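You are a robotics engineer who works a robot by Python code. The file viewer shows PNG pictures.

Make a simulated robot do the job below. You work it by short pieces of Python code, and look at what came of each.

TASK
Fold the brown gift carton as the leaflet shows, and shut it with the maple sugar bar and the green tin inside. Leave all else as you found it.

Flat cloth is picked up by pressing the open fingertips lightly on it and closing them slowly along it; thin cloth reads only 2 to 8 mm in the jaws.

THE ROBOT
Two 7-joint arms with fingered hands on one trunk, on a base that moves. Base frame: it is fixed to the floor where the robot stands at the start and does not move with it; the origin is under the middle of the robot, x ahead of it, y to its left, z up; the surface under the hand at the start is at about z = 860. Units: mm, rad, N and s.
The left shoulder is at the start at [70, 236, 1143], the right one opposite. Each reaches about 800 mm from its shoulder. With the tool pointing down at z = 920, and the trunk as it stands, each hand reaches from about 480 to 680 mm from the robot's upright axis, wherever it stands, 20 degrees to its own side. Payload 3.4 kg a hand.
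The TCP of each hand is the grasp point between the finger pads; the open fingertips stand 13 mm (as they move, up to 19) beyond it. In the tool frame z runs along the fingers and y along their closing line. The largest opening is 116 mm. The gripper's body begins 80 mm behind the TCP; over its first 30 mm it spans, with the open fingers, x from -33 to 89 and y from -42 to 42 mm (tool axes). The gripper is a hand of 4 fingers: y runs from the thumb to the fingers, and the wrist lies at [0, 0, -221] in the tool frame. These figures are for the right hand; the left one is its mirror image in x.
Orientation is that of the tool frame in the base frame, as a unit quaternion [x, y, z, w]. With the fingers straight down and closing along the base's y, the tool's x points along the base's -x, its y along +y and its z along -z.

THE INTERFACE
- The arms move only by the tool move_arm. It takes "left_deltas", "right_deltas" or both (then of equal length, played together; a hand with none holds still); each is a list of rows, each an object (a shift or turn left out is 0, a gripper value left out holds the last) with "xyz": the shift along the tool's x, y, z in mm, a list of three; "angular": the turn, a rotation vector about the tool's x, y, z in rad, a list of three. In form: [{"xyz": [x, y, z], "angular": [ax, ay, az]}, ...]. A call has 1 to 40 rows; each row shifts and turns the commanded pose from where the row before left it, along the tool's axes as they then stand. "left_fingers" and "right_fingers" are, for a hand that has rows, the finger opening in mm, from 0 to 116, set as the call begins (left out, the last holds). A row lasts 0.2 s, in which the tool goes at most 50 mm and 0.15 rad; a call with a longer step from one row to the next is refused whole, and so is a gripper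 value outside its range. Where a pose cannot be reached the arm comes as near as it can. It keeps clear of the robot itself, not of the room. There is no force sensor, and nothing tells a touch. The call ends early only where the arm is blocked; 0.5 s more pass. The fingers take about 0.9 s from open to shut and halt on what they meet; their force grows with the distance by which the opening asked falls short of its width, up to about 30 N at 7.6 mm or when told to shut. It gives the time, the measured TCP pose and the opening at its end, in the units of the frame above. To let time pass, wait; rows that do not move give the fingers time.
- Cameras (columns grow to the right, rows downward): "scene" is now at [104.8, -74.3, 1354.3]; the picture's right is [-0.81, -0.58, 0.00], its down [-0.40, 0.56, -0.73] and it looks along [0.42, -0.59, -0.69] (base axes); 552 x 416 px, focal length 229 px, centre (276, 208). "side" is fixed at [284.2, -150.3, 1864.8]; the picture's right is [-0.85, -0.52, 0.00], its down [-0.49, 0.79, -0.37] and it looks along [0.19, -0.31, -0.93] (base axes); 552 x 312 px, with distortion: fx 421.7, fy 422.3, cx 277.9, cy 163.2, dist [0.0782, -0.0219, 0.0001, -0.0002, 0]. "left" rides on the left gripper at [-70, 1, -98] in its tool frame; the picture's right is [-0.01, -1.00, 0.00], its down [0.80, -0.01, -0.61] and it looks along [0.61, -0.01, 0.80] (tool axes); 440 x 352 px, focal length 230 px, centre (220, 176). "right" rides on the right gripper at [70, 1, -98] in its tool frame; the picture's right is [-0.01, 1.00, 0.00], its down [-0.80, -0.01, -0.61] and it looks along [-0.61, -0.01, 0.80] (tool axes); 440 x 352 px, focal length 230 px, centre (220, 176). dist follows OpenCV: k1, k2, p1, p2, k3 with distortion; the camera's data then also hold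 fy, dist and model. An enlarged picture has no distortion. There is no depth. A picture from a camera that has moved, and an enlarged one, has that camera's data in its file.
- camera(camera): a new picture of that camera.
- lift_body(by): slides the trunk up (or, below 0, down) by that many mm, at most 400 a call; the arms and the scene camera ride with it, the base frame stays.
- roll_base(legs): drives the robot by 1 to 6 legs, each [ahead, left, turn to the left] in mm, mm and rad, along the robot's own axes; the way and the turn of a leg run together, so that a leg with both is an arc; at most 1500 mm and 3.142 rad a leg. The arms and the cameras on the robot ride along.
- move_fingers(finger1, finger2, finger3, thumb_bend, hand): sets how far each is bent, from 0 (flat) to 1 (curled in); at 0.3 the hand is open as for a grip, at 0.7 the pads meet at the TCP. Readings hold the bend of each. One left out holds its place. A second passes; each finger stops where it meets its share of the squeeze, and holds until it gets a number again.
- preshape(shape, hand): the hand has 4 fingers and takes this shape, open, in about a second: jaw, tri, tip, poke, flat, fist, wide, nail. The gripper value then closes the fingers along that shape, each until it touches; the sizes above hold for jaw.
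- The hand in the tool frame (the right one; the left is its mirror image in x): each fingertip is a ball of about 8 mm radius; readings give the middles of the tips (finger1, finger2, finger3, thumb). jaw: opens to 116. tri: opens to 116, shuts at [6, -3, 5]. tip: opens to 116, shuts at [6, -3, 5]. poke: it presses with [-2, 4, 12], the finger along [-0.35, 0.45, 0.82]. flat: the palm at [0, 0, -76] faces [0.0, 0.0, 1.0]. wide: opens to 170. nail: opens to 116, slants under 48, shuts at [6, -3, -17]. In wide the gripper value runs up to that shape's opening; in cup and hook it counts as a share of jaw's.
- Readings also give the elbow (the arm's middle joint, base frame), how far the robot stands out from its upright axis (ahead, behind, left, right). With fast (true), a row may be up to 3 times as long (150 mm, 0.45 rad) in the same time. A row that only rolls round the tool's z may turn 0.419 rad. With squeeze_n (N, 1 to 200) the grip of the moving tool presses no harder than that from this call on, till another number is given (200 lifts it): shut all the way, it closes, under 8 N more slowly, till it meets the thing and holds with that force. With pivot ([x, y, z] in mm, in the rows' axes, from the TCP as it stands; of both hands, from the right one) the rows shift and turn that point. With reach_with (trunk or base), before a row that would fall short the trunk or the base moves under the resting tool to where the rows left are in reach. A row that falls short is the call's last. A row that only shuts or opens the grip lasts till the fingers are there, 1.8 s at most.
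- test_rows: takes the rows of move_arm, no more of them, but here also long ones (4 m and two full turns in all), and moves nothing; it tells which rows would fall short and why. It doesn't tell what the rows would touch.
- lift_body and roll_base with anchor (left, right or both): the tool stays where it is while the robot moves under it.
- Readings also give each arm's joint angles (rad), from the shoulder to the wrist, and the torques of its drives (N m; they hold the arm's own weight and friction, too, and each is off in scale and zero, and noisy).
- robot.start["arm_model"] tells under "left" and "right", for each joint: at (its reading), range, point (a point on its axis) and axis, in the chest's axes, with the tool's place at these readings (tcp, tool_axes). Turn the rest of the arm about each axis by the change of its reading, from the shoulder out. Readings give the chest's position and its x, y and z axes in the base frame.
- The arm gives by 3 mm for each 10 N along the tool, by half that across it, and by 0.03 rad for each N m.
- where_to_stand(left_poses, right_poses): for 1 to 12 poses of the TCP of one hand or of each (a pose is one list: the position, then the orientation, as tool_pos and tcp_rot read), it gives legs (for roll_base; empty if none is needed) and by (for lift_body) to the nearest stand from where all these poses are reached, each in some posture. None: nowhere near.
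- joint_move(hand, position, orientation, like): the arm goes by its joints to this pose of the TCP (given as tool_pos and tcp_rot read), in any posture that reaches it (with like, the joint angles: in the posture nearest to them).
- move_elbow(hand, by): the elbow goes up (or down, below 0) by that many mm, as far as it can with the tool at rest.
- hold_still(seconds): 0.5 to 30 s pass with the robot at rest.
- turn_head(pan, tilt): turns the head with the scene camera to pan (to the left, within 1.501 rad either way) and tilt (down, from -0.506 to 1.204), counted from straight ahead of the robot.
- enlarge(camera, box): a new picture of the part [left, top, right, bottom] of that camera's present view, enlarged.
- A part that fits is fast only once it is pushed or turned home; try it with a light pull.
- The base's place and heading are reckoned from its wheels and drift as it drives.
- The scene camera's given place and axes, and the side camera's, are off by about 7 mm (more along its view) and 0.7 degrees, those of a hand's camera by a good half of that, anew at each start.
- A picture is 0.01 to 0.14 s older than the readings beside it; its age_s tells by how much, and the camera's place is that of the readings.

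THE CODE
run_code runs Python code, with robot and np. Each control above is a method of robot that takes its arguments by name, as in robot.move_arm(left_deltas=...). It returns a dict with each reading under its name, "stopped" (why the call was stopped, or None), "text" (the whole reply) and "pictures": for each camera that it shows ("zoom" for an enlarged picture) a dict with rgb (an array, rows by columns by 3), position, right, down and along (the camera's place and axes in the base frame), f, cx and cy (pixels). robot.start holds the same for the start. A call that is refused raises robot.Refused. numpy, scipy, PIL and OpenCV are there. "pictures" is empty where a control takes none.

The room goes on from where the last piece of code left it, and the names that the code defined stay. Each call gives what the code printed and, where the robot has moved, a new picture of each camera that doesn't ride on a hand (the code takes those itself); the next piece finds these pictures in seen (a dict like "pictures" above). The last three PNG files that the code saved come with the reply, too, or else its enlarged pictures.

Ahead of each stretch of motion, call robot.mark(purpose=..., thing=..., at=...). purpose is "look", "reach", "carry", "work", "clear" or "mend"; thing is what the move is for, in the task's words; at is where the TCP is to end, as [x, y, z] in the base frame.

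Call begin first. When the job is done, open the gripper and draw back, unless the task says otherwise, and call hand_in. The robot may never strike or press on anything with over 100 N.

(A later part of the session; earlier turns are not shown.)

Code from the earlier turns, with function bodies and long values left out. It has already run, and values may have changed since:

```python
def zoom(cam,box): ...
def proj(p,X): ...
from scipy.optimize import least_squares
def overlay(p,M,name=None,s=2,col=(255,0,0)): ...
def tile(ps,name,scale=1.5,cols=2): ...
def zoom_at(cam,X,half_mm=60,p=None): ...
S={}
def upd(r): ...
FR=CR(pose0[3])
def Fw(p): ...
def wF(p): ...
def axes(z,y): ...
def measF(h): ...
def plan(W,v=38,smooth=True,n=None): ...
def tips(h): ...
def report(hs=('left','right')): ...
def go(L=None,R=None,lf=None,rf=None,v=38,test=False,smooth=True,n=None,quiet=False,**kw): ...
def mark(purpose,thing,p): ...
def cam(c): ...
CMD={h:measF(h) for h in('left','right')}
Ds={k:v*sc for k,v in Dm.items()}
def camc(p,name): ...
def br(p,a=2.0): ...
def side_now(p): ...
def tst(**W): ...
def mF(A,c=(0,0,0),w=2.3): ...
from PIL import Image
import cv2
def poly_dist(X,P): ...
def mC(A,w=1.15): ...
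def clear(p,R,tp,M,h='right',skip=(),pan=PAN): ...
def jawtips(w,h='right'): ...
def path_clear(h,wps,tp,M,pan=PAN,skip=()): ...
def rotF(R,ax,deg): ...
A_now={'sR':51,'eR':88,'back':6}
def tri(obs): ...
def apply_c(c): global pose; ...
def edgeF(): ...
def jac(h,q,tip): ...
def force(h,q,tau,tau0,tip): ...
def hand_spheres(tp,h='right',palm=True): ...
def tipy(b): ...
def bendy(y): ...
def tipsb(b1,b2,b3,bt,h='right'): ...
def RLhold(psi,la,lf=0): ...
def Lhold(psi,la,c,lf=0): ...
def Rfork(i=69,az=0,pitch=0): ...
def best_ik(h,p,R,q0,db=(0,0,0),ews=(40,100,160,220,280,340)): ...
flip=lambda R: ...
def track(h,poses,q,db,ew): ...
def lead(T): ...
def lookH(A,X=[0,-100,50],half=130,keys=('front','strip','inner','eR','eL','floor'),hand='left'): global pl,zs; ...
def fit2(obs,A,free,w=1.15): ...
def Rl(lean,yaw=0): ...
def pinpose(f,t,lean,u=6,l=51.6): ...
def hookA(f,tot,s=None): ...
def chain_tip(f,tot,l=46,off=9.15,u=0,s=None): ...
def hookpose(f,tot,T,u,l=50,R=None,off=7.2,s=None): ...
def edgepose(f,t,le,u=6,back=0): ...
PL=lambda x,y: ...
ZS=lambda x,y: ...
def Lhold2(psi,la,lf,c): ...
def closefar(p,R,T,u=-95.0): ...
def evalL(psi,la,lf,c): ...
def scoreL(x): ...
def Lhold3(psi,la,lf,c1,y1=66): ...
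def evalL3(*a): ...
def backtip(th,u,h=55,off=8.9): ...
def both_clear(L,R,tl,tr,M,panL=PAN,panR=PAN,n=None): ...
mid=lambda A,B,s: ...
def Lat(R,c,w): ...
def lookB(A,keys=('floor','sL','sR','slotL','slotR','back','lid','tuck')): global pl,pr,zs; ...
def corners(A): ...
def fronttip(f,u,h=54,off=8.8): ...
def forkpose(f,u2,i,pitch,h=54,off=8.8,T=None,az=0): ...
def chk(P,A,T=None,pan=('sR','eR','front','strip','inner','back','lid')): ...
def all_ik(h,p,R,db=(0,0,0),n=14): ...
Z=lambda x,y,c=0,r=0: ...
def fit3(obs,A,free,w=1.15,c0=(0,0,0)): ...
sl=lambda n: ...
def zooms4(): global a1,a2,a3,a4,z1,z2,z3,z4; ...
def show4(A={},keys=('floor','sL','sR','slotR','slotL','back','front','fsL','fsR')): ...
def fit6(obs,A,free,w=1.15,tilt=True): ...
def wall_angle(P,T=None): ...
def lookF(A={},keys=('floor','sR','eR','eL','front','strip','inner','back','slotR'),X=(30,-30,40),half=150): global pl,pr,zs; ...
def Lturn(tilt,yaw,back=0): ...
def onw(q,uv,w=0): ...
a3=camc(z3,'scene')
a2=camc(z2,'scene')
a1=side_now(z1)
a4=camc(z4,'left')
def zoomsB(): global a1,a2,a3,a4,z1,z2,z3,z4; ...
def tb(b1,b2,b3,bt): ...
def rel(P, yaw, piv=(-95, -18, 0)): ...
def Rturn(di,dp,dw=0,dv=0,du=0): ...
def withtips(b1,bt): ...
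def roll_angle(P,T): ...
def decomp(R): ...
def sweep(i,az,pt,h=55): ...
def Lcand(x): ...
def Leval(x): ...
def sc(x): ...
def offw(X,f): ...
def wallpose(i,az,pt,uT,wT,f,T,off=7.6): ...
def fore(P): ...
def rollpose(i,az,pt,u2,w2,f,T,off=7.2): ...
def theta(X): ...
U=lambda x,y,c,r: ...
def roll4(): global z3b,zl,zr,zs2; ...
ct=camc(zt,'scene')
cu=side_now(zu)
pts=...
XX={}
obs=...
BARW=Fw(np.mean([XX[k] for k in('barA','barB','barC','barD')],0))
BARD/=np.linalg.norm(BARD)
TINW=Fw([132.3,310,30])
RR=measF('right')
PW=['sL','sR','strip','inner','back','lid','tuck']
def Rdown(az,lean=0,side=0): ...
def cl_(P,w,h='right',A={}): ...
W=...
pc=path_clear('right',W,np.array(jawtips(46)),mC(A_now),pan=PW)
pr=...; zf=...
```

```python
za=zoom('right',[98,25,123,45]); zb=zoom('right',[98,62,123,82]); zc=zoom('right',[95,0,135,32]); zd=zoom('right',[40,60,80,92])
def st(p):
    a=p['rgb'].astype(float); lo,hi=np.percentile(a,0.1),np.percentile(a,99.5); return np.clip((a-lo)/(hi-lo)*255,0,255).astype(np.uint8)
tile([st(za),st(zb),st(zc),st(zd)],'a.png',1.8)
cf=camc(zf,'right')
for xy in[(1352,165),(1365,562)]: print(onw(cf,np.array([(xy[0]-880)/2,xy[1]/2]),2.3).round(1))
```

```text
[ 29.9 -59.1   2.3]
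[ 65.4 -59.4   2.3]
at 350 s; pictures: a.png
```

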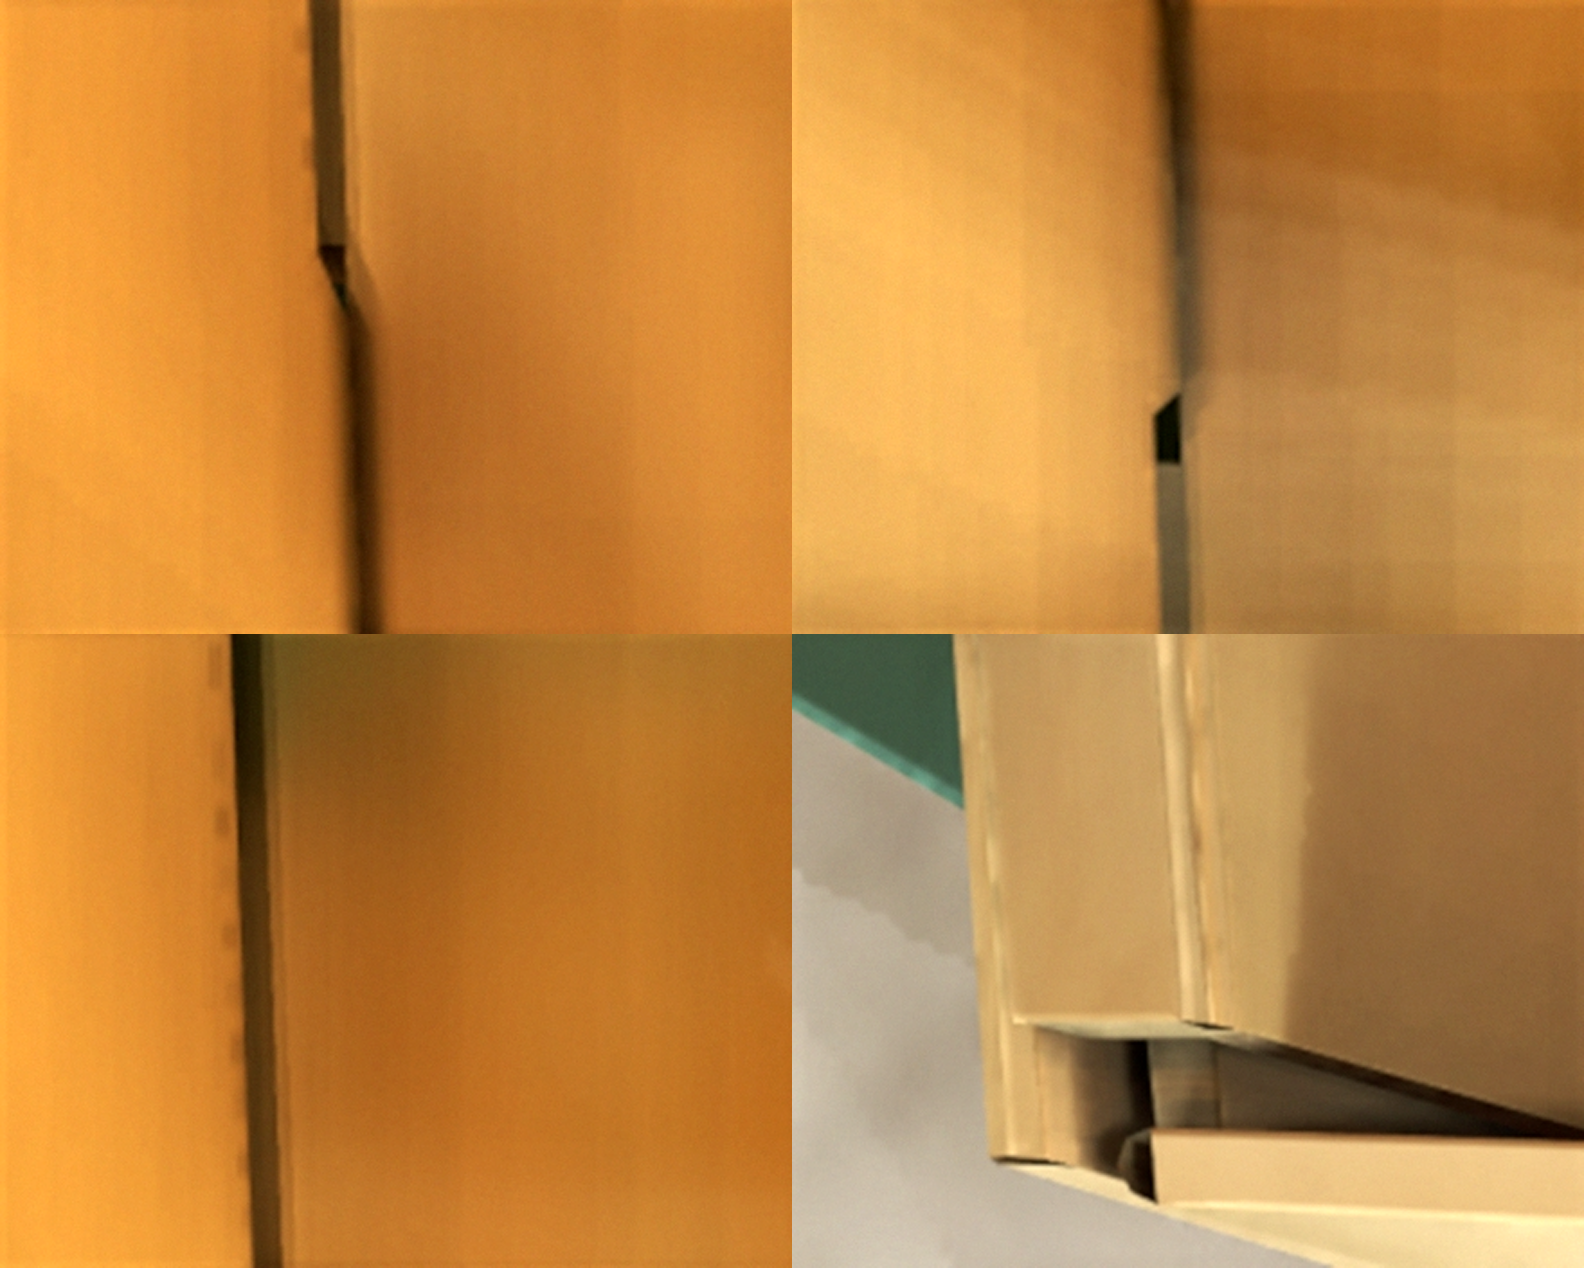

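```python
LL=measF('left'); tL=np.array(S['left_fingertips']); print(tips('left').round(1).tolist(), CMD['left'][0].round(1))
Rl0=LL[1]; Rl1=Rdown(0,25)
print(Rl1.round(2))
WL=[(CMD['left'][0]+[-1,0,45],CMD['left'][1]),(LL[0]+[0,-8,80],Rl0),(np.array([-100,-80,125.]),mid(Rl0,Rl1,.4)),(np.array([-60,-165,115.]),Rl1)]
bF=wF(BARW); bd=FR.T@BARD; azb=np.degrees(np.arctan2(bd[1],bd[0])); print(azb)
Rb=Rdown(azb); print(Rb.round(2))
WR=[(np.array([165,130,108.]),mid(CMD['right'][1],Rb,.3)),(np.array([198,300,100.]),mid(CMD['right'][1],Rb,.85)),(np.array([bF[0],bF[1],70.]),Rb)]
print(path_clear('left',WL,tL,mC(A_now),pan=PW+['front']))
print(path_clear('right',WR,np.array(jawtips(76)),mC(A_now),pan=PW)[:5])
print(tst(L=WL,R=WR))
print(tst(R=WR+[(np.array([bF[0],bF[1],22.]),Rb)]))
print(tst(L=WL+[(np.array([-20,-90,100.]),Rl1),(np.array([-20,-64,50.]),Rl1)]))
```

```text
[[-46.6, 20.7, 10.2], [-75.7, 48.4, 10.9], [-186.4, -17.9, 53.9], [-101.3, -12.7, 35.2]] [-120.8   -4.1   24.8]
[[-1.    0.    0.  ]
 [ 0.    0.91  0.42]
 [ 0.    0.42 -0.91]]
41.51476667357535
[[-0.75 -0.66  0.  ]
 [-0.66  0.75  0.  ]
 [ 0.    0.   -1.  ]]
[('sL', 1.8, '2d0.0'), ('sL', 1.8, '2d0.0'), ('sL', 3.8, '2d0.0'), ('lid', 20.7, '2d0.0'), ('lid', 28.1, '2d0.0'), ('sL', 36.8, '2d0.0'), ('sL', 43.4, '2d0.0'), ('sL', 49.0, '2d0.0'), ('sL', 53.5, '2d0.0'), ('sL', 57.6, '2d0.0'), ('strip', 59.9, '2d0.0'), ('strip', 61.4, '2d0.0'), ('strip', 64.5, '2d0.0'), ('strip', 68.3, '2d0.0'), ('strip', 71.0, '2d0.0'), ('strip', 72.5, '2d0.0')]
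[('lid', 35.0, '1d0.0'), ('tuck', 40.0, 'cam'), ('tuck', 48.8, 'cam'), ('tuck', 66.0, 'cam'), ('tuck', 88.2, 'cam')]
every row is in reach
every row is in reach
every row is in reach
at 350 s; pictures: scene, side
```

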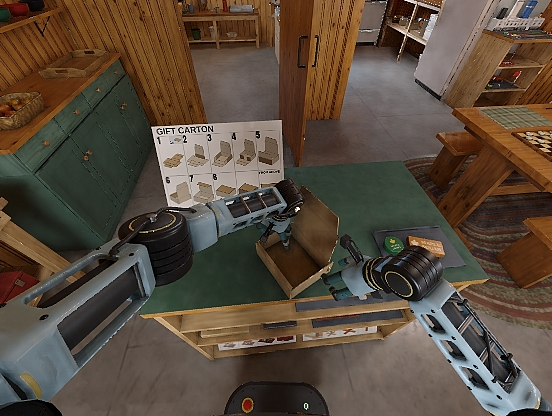

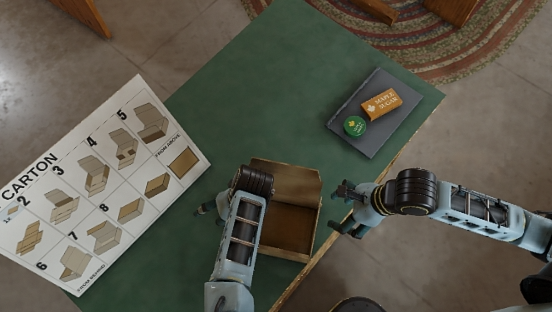

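```python
WL[0]=(CMD['left'][0]+[2.5,0,40],CMD['left'][1]); WL[1]=(LL[0]+[3,-7,80],Rl0)
mark('reach','maple sugar bar',[bF[0],bF[1],70])
go(L=WL,R=WR,rf=78,v=34)
pr=cam('right'); cr=camc(pr,'right')
bd=FR.T@BARD; bn=np.array([-bd[1],bd[0],0]); bF=wF(BARW)
rect={'bar':np.array([Fw(bF+a*49.6*bd+b*25*bn) for a,b in((-1,-1),(1,-1),(1,1),(-1,1))]),'tin':np.array([TINW+28.5*np.array([np.cos(t),np.sin(t),0]) for t in np.linspace(0,6.28,24)])}
zs=zoom_at('scene',Fw([10,0,80]),160); M=mF(A_now,w=1.15)
Image.fromarray(np.hstack([cv2.resize(overlay(camc(zs,'scene'),{k:M[k] for k in('floor','sL','sR','front','strip','back','lid','tuck')}),(934,704)),overlay(cr,rect)])).save('a.png')
```

```text
t 354.3 18 rows
left pos [ -60.1 -165.2  116.9] err [-0.1 -0.2  1.9] rot [ 0.07  0.57 -0.02] w 51.3 bend [0.19, 0.29, 0.29, 0.84] elbow [  -0. -556.  262.]
   tips [[-40.6, -95.8, 148.4], [-78.7, -103.2, 140.4], [-79.4, -224.0, 85.5], [-40.4, -157.8, 126.8]]
   q [0.26, 0.775, -0.585, 2.161, -2.279, 1.388, 3.018] tau [5.6, 2.59, 6.95, 2.5, 0.25, -0.49, 0.06]
right pos [204.  381.3  71.5] err [-1.1  0.3  1.5] rot [ 0.13 -0.09  0.3 ] w 77.9 bend [0.43, 0.43, 0.43, 0.43] elbow [425. 167. 310.]
   tips [[158.9, 403.5, 66.2], [186.6, 428.2, 67.0], [248.8, 358.9, 67.5], [221.1, 333.6, 65.5]]
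   q [0.66, 0.778, -0.429, 1.068, 0.86, -1.585, 0.148] tau [9.99, 6.76, 4.04, 3.32, -0.05, -0.08, -0.03]
at 354 s; pictures: scene, side, a.png
```

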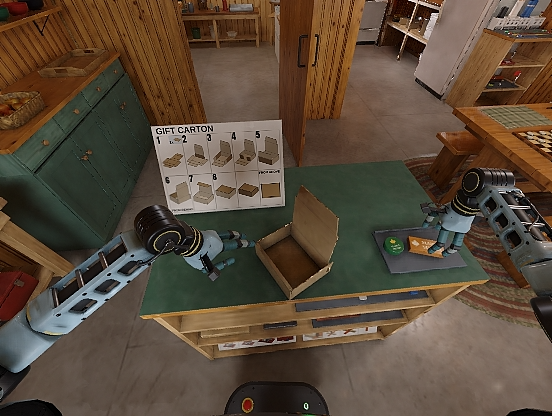

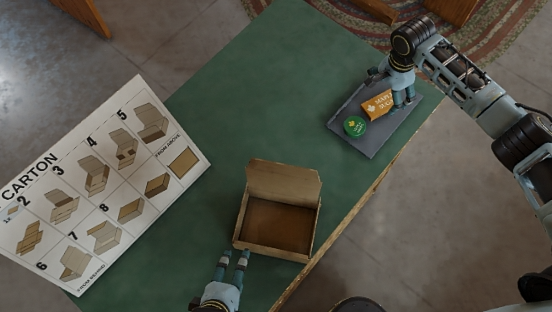

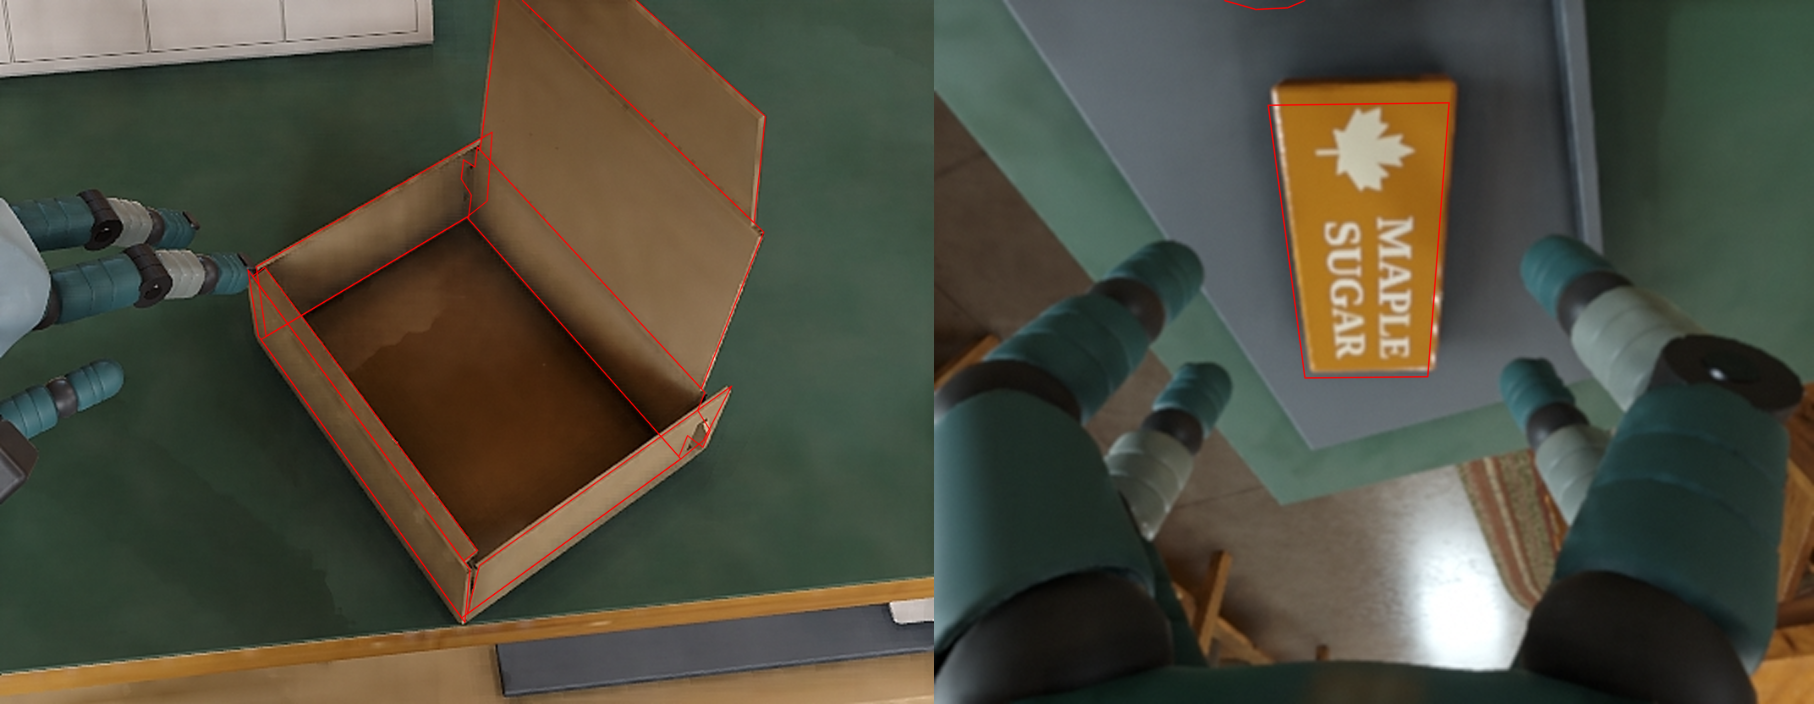

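```python
rp={'barA':(1455,84),'barB':(1433,371),'barC':(1310,372),'barD':(1272,86)}
Y={}
for n,xy in rp.items():
    a,b=pts[n]; Y[n]=tri([(cr,PL(*xy)),(ct,U(*a,0,0)),(cu,U(*b,1,0))]); print(n,Y[n].round(1),onw(cr,PL(*xy),27).round(1),onw(cr,PL(*xy),30).round(1))
for w in(27,29,31):
    Q=np.array([onw(cr,PL(*rp[n]),w) for n in('barA','barB','barC','barD')]); print(w,Q.mean(0).round(1),np.linalg.norm(Q-np.roll(Q,1,0),axis=1).round(1))
zl=zoom_at('scene',Fw([-250,60,150]),170); Image.fromarray(cv2.resize(br(zl,1.2),None,fx=2.5,fy=2.5,interpolation=cv2.INTER_CUBIC)).save('a.png')
```

```text
barA [150.2 365.   27.7] [147.2 364.8  27. ] [147.2 364.2  30. ]
barB [226.  436.4  21.6] [222.1 432.1  27. ] [220.6 430.1  30. ]
barC [258.  397.   25.5] [254.9 394.9  27. ] [252.7 393.6  30. ]
barD [182.8 328.4  27.6] [179.9 327.6  27. ] [179.2 327.8  30. ]
27 [201.  379.8  27. ] [ 49.5 100.8  49.6 100.8]
29 [200.3 379.2  29. ] [48.8 99.3 48.9 99.3]
31 [199.5 378.6  31. ] [48.1 97.9 48.2 97.9]
at 354 s; pictures: a.png
```

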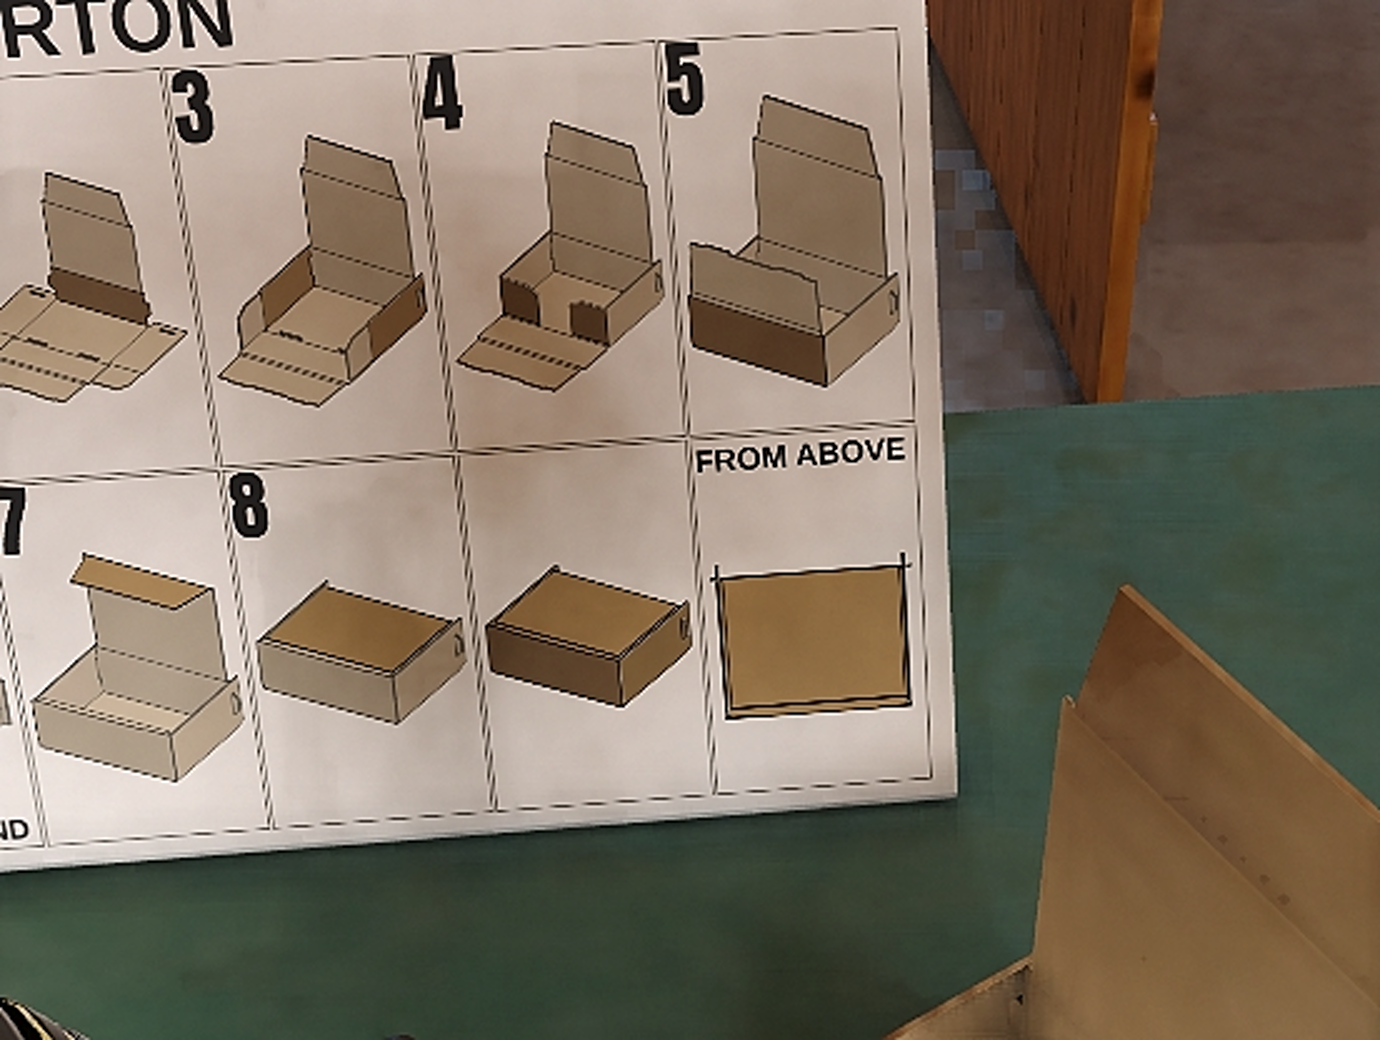

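```python
G=np.array([201.6,379.8,23.2])
mark('reach','maple sugar bar',G)
go(R=[(G+[0,0,22],Rb),(G,Rb)],v=22)
if abs(measF('right')[0][2]-23.8)<2:
    upd(robot.move_arm(right_deltas=[{}],right_fingers=0,squeeze_n=12)); report(['right'])
pr=cam('right'); zs=zoom_at('scene',Fw(G),70); tile([br(pr,1.4),br(zs,1.3)],'a.png',1.7)
```

```text
t 355.5 4 rows
right pos [200.1 378.7  26.5] err [-1.5 -1.1  3.3] rot [ 0.13 -0.09  0.4 ] w 77.9 bend [0.43, 0.43, 0.43, 0.43] elbow [414. 162. 297.]
   tips [[155.0, 400.8, 21.2], [182.6, 425.5, 22.0], [245.0, 356.4, 22.5], [217.3, 330.9, 20.5]]
   q [0.66, 0.709, -0.456, 0.93, 0.824, -1.468, 0.105] tau [10.04, 6.55, 3.65, 3.4, -0.06, 0.07, -0.03]
at 356 s; pictures: scene, side, a.png
```

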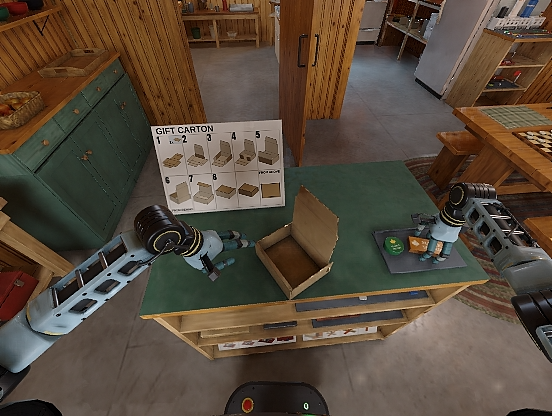

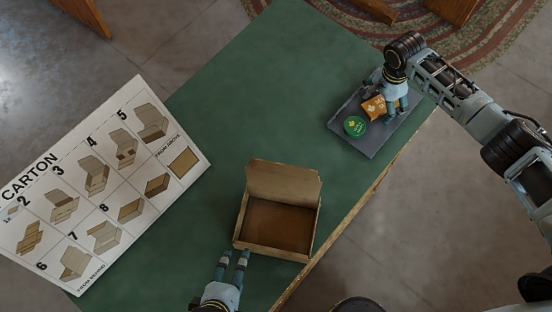

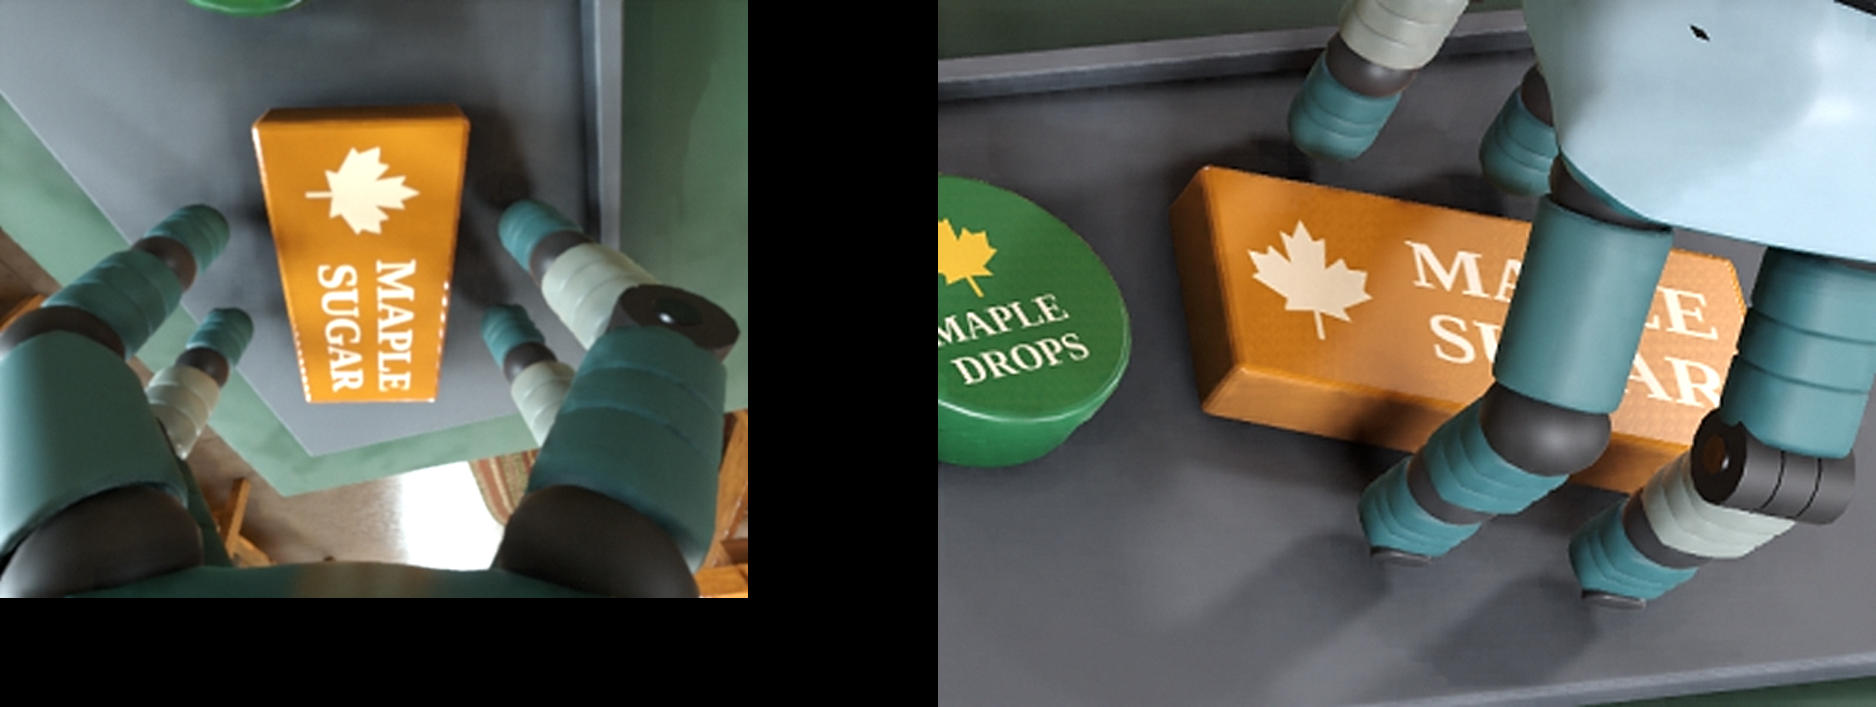

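```python
go(R=[(G+[0.5,0.5,-1.0],Rb)],n=1,rf=0,squeeze_n=12)
pr=cam('right'); zs=zoom_at('scene',Fw(G),70); tile([br(pr,1.4),br(zs,1.3)],'a.png',1.7)
WC=[(np.array([201,378,65.]),Rb),(np.array([198,290,108.]),Rdown(52)),(np.array([182,110,114.]),Rdown(75)),(np.array([150,12,114.]),Rdown(88)),(np.array([70,2,112.]),Rdown(90)),(np.array([21,8,98.]),Rdown(90)),(np.array([18,9,60.]),Rdown(90)),(np.array([18,9,26.]),Rdown(90))]
print(tst(R=WC))
def item_path(W,pts_tool,w):
    out=[]
    for p,R in plan({'right':W},v=36)['right'][0]:
        X=p+pts_tool@R.T; M=mC(A_now); d={k:float(poly_dist(X,M[k]).min()-1.15) for k in PW}; k=min(d,key=d.get)
        c=clear(p,R,np.array(jawtips(w)),M,'right',pan=PW); kc=min(c,key=lambda k:c[k][0])
        out.append((p.round(0).tolist(),k,round(d[k],1),kc,c[kc]))
    return out
barp=np.array([[x,y,z] for x in np.linspace(-50,50,11) for y in np.linspace(-25,25,6) for z in(-3,8,18)])
for o in item_path(WC,barp,50): print(o)
```

```text
t 356.3 1 rows
right pos [200.8 379.9  23.1] err [-1.3 -0.4  0.9] rot [ 0.13 -0.09  0.3 ] w 60.6 bend [0.48, 0.48, 0.49, 0.5] elbow [410. 158. 300.]
   tips [[159.8, 396.8, 18.3], [189.2, 420.6, 17.7], [239.4, 363.9, 19.6], [211.0, 339.6, 18.1]]
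   q [0.661, 0.707, -0.456, 0.922, 0.824, -1.464, 0.101] tau [10.3, 6.07, 3.39, 3.36, -0.07, 0.0, -0.08]
every row is in reach
([202.0, 380.0, 33.0], 'sR', 263.2, 'lid', (246.1, 'cam'))
([201.0, 379.0, 54.0], 'sR', 261.7, 'lid', (244.4, 'cam'))
([201.0, 374.0, 74.0], 'sR', 256.2, 'lid', (237.1, 'cam'))
([200.0, 351.0, 90.0], 'sR', 235.0, 'lid', (213.2, 'cam'))
([199.0, 319.0, 103.0], 'sR', 206.8, 'lid', (181.7, 'cam'))
([198.0, 288.0, 108.0], 'sR', 181.4, 'lid', (152.8, 'cam'))
([196.0, 261.0, 110.0], 'sR', 159.8, 'lid', (127.7, 'cam'))
([195.0, 232.0, 111.0], 'sR', 135.5, 'lid', (104.5, 'cam'))
([193.0, 203.0, 112.0], 'sR', 109.1, 'lid', (85.1, 'cam'))
([190.0, 174.0, 113.0], 'sR', 85.4, 'lid', (72.4, 'cam'))
([187.0, 145.0, 114.0], 'sR', 68.2, 'lid', (69.2, 'cam'))
([183.0, 117.0, 114.0], 'lid', 61.7, 'lid', (51.4, '1d1.0'))
([178.0, 87.0, 114.0], 'sR', 60.4, 'lid', (31.7, '1d1.0'))
([171.0, 53.0, 114.0], 'sR', 56.4, 'lid', (30.7, '2d1.0'))
([161.0, 25.0, 114.0], 'sR', 50.6, 'lid', (26.6, '2d1.0'))
([148.0, 11.0, 114.0], 'lid', 41.5, 'lid', (32.0, '2d1.0'))
([123.0, 6.0, 114.0], 'lid', 20.3, 'sR', (33.9, '1d0.0'))
([91.0, 3.0, 113.0], 'lid', 15.7, 'tuck', (25.7, 'block'))
([60.0, 2.0, 111.0], 'lid', 16.1, 'tuck', (20.9, 'block'))
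([28.0, 7.0, 104.0], 'lid', 11.7, 'tuck', (16.5, 'block'))
([19.0, 9.0, 86.0], 'lid', 9.2, 'lid', (14.0, 'block'))
([18.0, 9.0, 55.0], 'back', 7.8, 'lid', (12.6, 'block'))
([18.0, 9.0, 36.0], 'back', 7.2, 'sR', (10.9, '3d1.0'))
([18.0, 9.0, 26.0], 'back', 6.9, 'sR', (9.7, '3d1.0'))
at 357 s; pictures: scene, side, a.png
```

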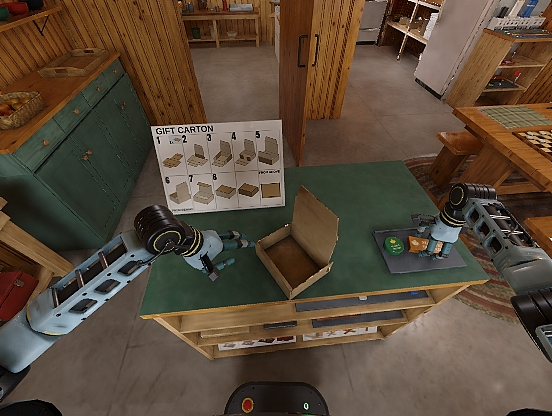

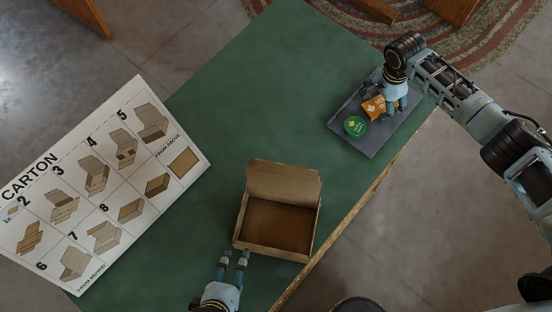

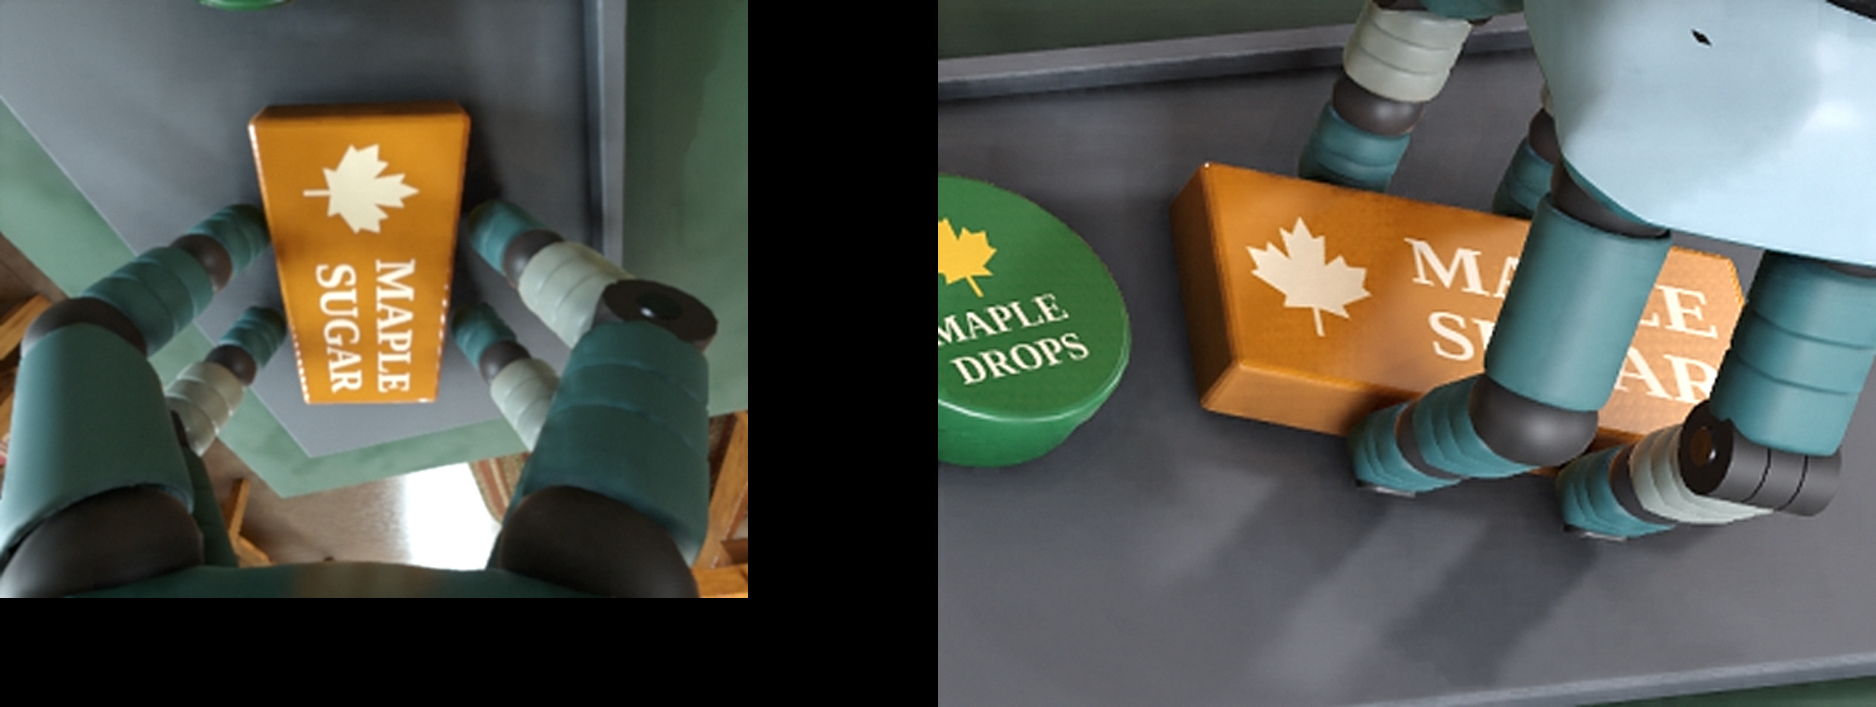

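```python
upd(robot.move_arm(right_deltas=[{}],right_fingers=0,squeeze_n=12)); report(['right'])
if 45<S['right_width']<53:
    WC=[(np.array([201,378,65.]),Rb),(np.array([198,290,108.]),Rdown(52)),(np.array([182,110,114.]),Rdown(75)),(np.array([150,10,114.]),Rdown(88)),(np.array([70,0,112.]),Rdown(90)),(np.array([19,6,98.]),Rdown(90))]
    mark('carry','maple sugar bar',[18,8,20])
    go(R=WC,v=36)
    pr=cam('right'); zs=zoom_at('side',Fw([10,0,60]),130); M=mF(A_now,w=1.15); Mk={k:M[k] for k in('floor','sL','sR','front','strip','back','lid','tuck')}
    tile([overlay(camc(pr,'right'),Mk),overlay(side_now(zs),Mk)],'a.png',.9)
```

```text
right pos [200.8 380.   22.7] err [-1.3 -0.3  0.5] rot [ 0.13 -0.09  0.3 ] w 44.6 bend [0.54, 0.54, 0.56, 0.55] elbow [410. 158. 300.]
   tips [[166.0, 391.8, 17.5], [193.0, 416.2, 18.9], [234.9, 371.2, 18.4], [205.9, 345.9, 18.5]]
   q [0.661, 0.707, -0.457, 0.92, 0.824, -1.463, 0.101] tau [10.68, 6.28, 3.53, 3.6, 0.0, 0.04, -0.06]
at 358 s; pictures: scene, side
```

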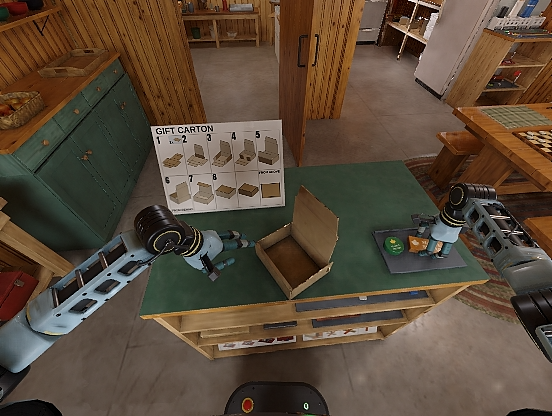

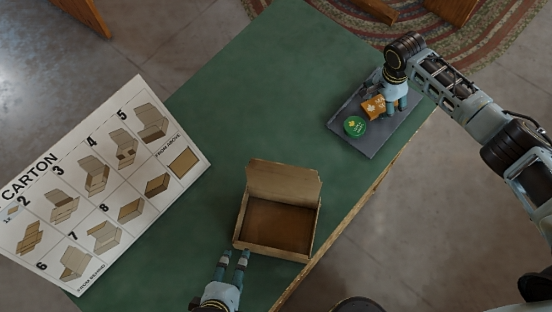

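```python
WC=[(np.array([201,378,65.]),Rb),(np.array([198,290,108.]),Rdown(52)),(np.array([182,110,114.]),Rdown(75)),(np.array([150,10,114.]),Rdown(88)),(np.array([70,0,112.]),Rdown(90)),(np.array([19,6,98.]),Rdown(90))]
mark('carry','maple sugar bar',[18,8,20])
go(R=WC,v=36)
pr=cam('right'); zs=zoom_at('side',Fw([10,0,60]),130); M=mF(A_now,w=1.15); Mk={k:M[k] for k in('floor','sL','sR','front','strip','back','lid','tuck')}
tile([overlay(camc(pr,'right'),Mk),overlay(side_now(zs),Mk)],'a.png',.85)
```

```text
t 362.9 21 rows
right pos [18.2  3.9 98.8] err [-0.8 -2.1  0.8] rot [ 0.39 -0.15 -0.05] w 44.4 bend [0.54, 0.54, 0.56, 0.55] elbow [304. 102. 281.]
   tips [[-13.9, -14.2, 93.4], [-12.1, 23.2, 94.8], [47.5, 23.4, 94.6], [47.0, -15.1, 94.6]]
   q [0.819, 0.316, -1.059, 1.602, 0.846, -1.768, 0.41] tau [10.77, -0.49, 5.11, 3.76, 0.01, 0.03, -0.06]
at 363 s; pictures: scene, side, a.png
```

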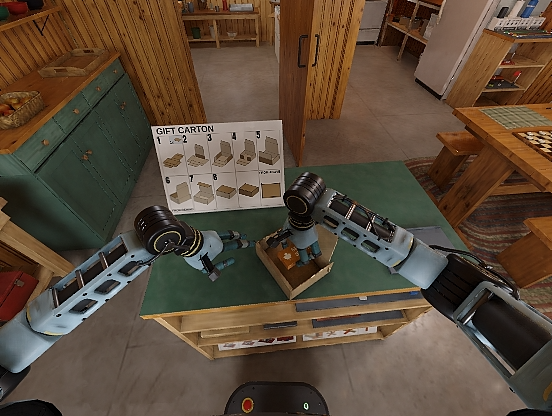

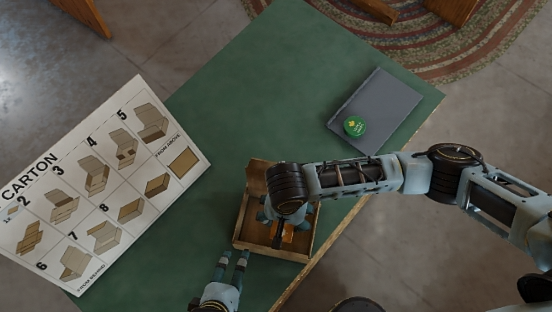

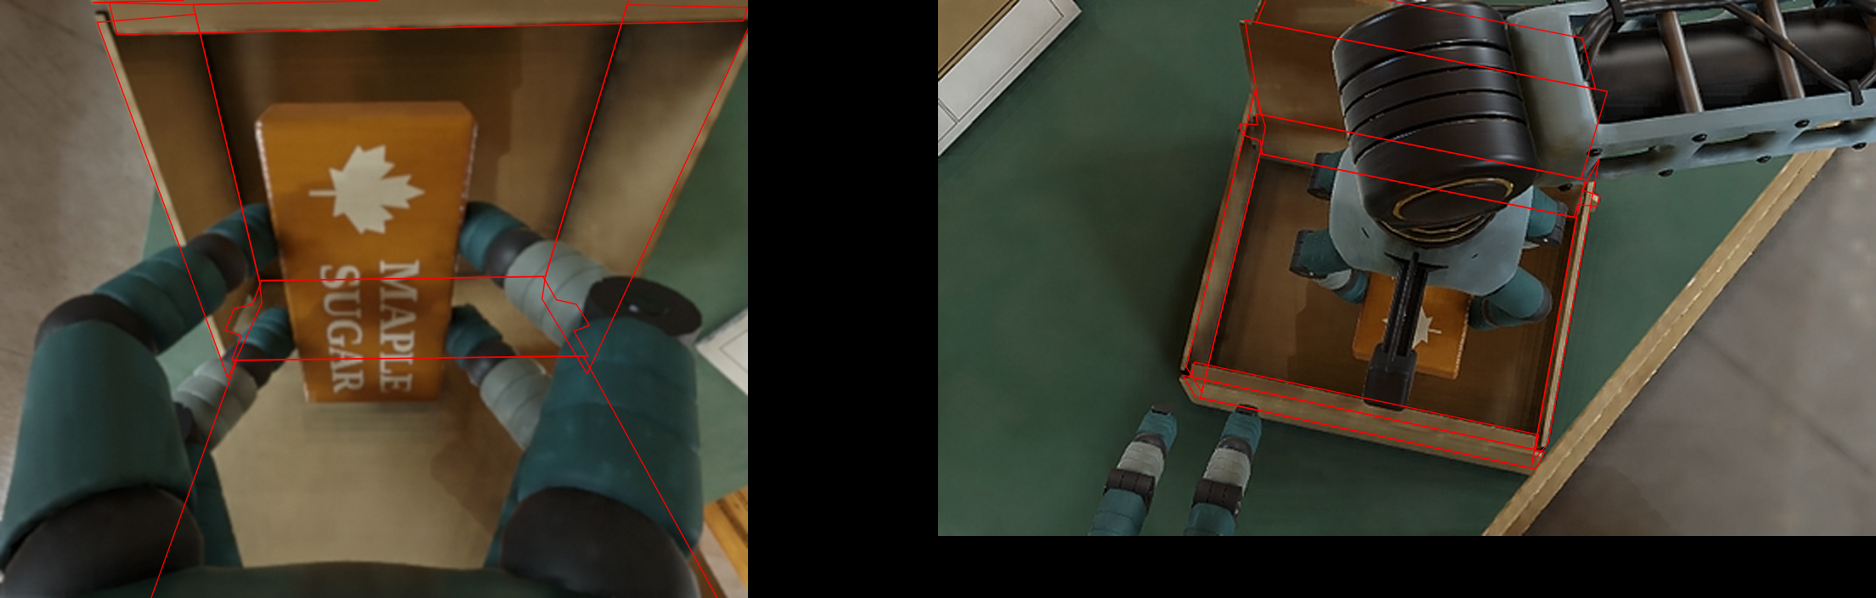

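```python
mark('carry','maple sugar bar',[20,10,19])
go(R=[(np.array([20,10,60.]),Rdown(90)),(np.array([20.5,11,26.]),Rdown(90)),(np.array([20.5,11,18.6]),Rdown(90))],n=8)
mark('clear','maple sugar bar',[20,5,105])
upd(robot.move_arm(right_deltas=[{}],right_fingers=58)); report(['right'])
pr=cam('right'); zs=zoom_at('scene',Fw([10,0,30]),110); M=mF(A_now,w=1.15); Mk={k:M[k] for k in('floor','sL','sR','front','strip','back')}
tile([overlay(camc(pr,'right'),Mk),overlay(camc(zs,'scene'),Mk)],'a.png',.85)
```

```text
t 365.0 8 rows
right pos [19.3  9.3 18.5] err [-1.2 -1.7 -0.1] rot [ 0.39 -0.15 -0.05] w 44.4 bend [0.54, 0.54, 0.56, 0.55] elbow [314.  89. 264.]
   tips [[-12.8, -8.7, 13.1], [-11.1, 28.7, 14.5], [48.5, 28.8, 14.3], [48.1, -9.7, 14.3]]
   q [0.733, 0.295, -1.121, 1.436, 0.763, -1.573, 0.337] tau [10.05, -0.52, 4.73, 3.6, -0.05, 0.06, -0.14]
right pos [20.8 10.1 19. ] err [ 0.3 -0.9  0.4] rot [ 0.39 -0.15 -0.05] w 58.1 bend [0.5, 0.49, 0.5, 0.5] elbow [314.  89. 264.]
   tips [[-17.0, -9.4, 14.2], [-16.4, 29.4, 14.9], [57.7, 28.7, 13.9], [57.3, -9.1, 14.9]]
   q [0.733, 0.297, -1.119, 1.435, 0.763, -1.573, 0.337] tau [9.85, -0.93, 4.0, 3.64, -0.08, 0.01, -0.02]
at 366 s; pictures: scene, side, a.png
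```

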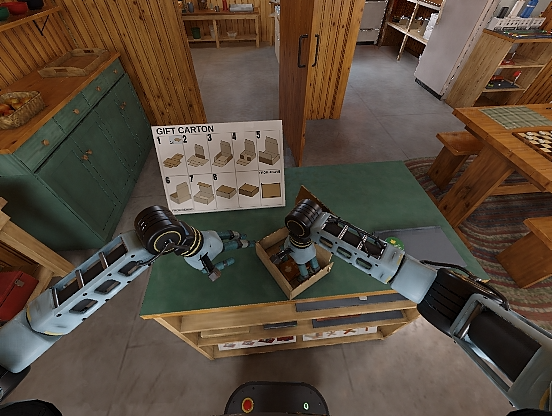

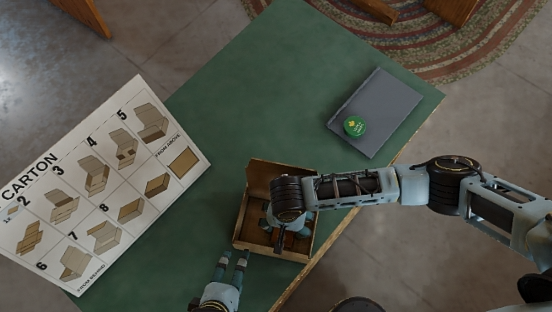

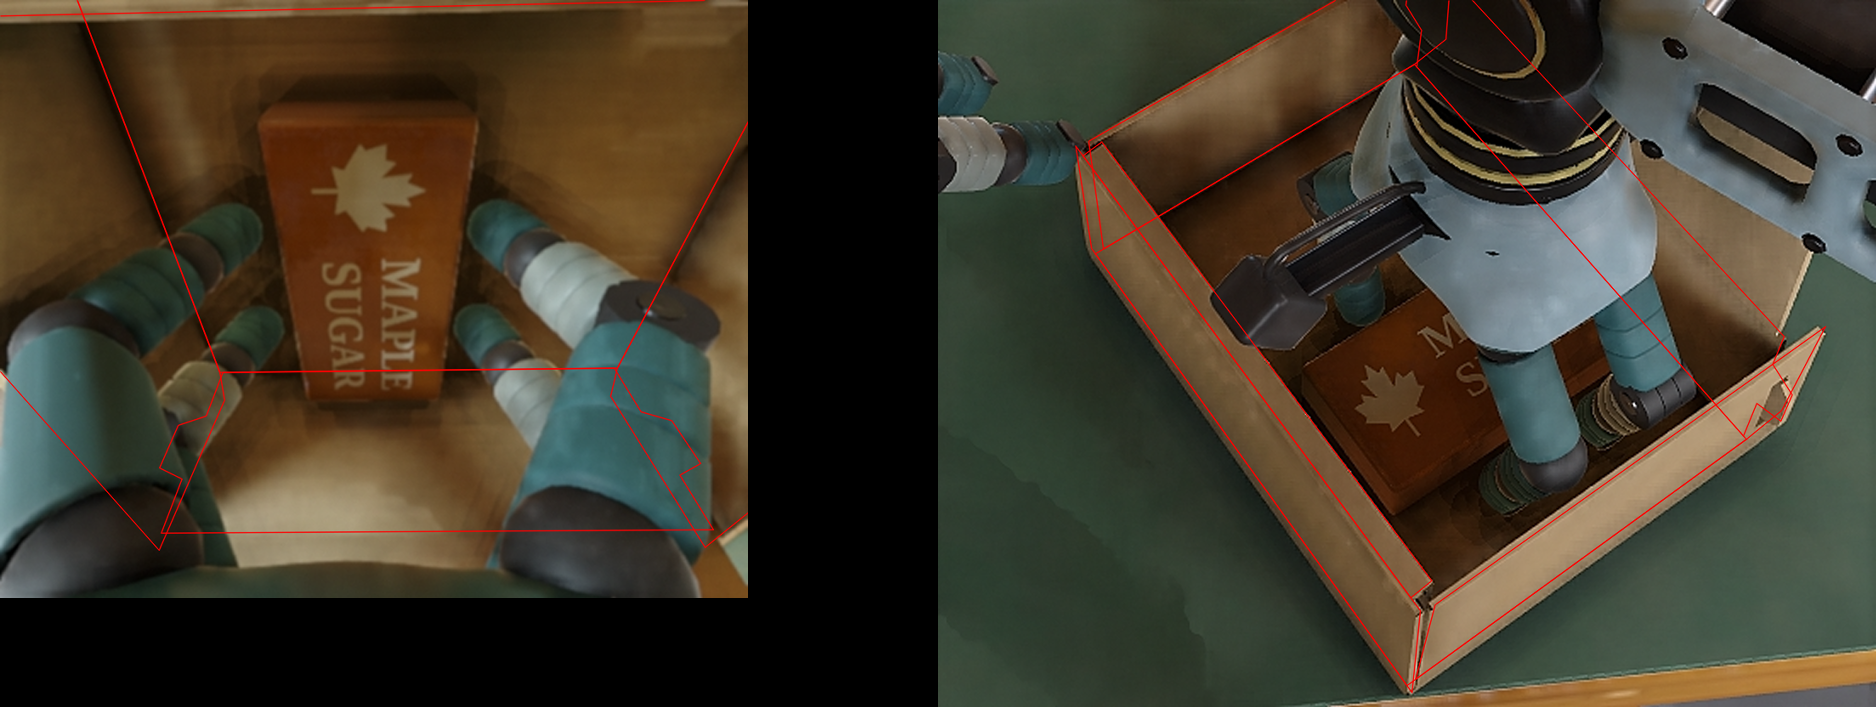

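```python
tF=wF(TINW); print(tF)
WT=[(np.array([20.5,10,60.]),Rdown(90)),(np.array([25,5,96.]),Rdown(90)),(np.array([75,0,106.]),Rdown(90)),(np.array([152,14,108.]),Rdown(86)),(np.array([180,115,106.]),Rdown(68)),(np.array([158,245,96.]),Rdown(48)),(np.array([tF[0]-2,tF[1]-1,72.]),Rdown(42))]
pc=path_clear('right',WT,np.array(jawtips(58)),mC(A_now),pan=PW); print(min(pc,key=lambda c:c[1]),tst(R=WT))
mark('reach','green tin',[tF[0],tF[1],24])
go(R=WT,v=38)
pr=cam('right'); cr=camc(pr,'right')
zs=zoom_at('scene',Fw([10,0,30]),110); M=mF(A_now,w=1.15); Mk={k:M[k] for k in('floor','sL','sR','front','strip','back')}
tile([overlay(cr,{'tin':rect['tin']}),overlay(camc(zs,'scene'),Mk)],'a.png',1)
```

```text
[144.796 299.369  30.   ]
('sR', 5.7, 'Td1.0') every row is in reach
t 371.0 18 rows
right pos [141.8 297.1  72.1] err [-1.  -1.3  0.1] rot [ 0.27 -0.18  0.07] w 57.9 bend [0.5, 0.5, 0.5, 0.5] elbow [421. 170. 313.]
   tips [[103.4, 312.4, 66.1], [130.9, 338.0, 68.5], [180.3, 282.3, 66.9], [152.0, 257.2, 67.9]]
   q [0.716, 0.798, -0.728, 1.318, 0.991, -1.564, 0.496] tau [10.74, 4.36, 4.81, 2.39, -0.12, -0.04, -0.08]
at 371 s; pictures: scene, side
```

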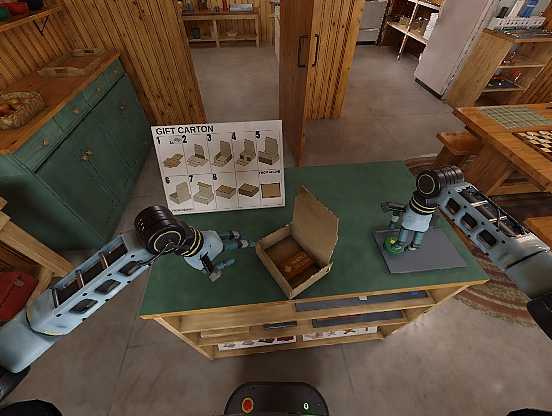

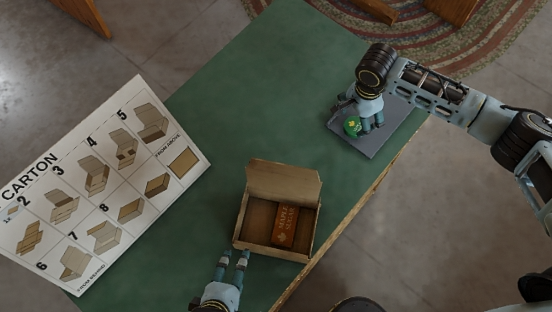

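View a.png

```text
The path a.png is not an absolute path, it should start with `/`. Maybe you meant /a.png?
```

```python
pr=cam('right'); cr=camc(pr,'right')
hsv=cv2.cvtColor(pr['rgb'],cv2.COLOR_RGB2HSV)
Image.fromarray(np.hstack([overlay(cr,{'tin':rect['tin']}),cv2.resize(overlay(camc(zs,'scene'),Mk),(934,704))])).save('b.png')
```

```text
at 371 s; pictures: b.png
```

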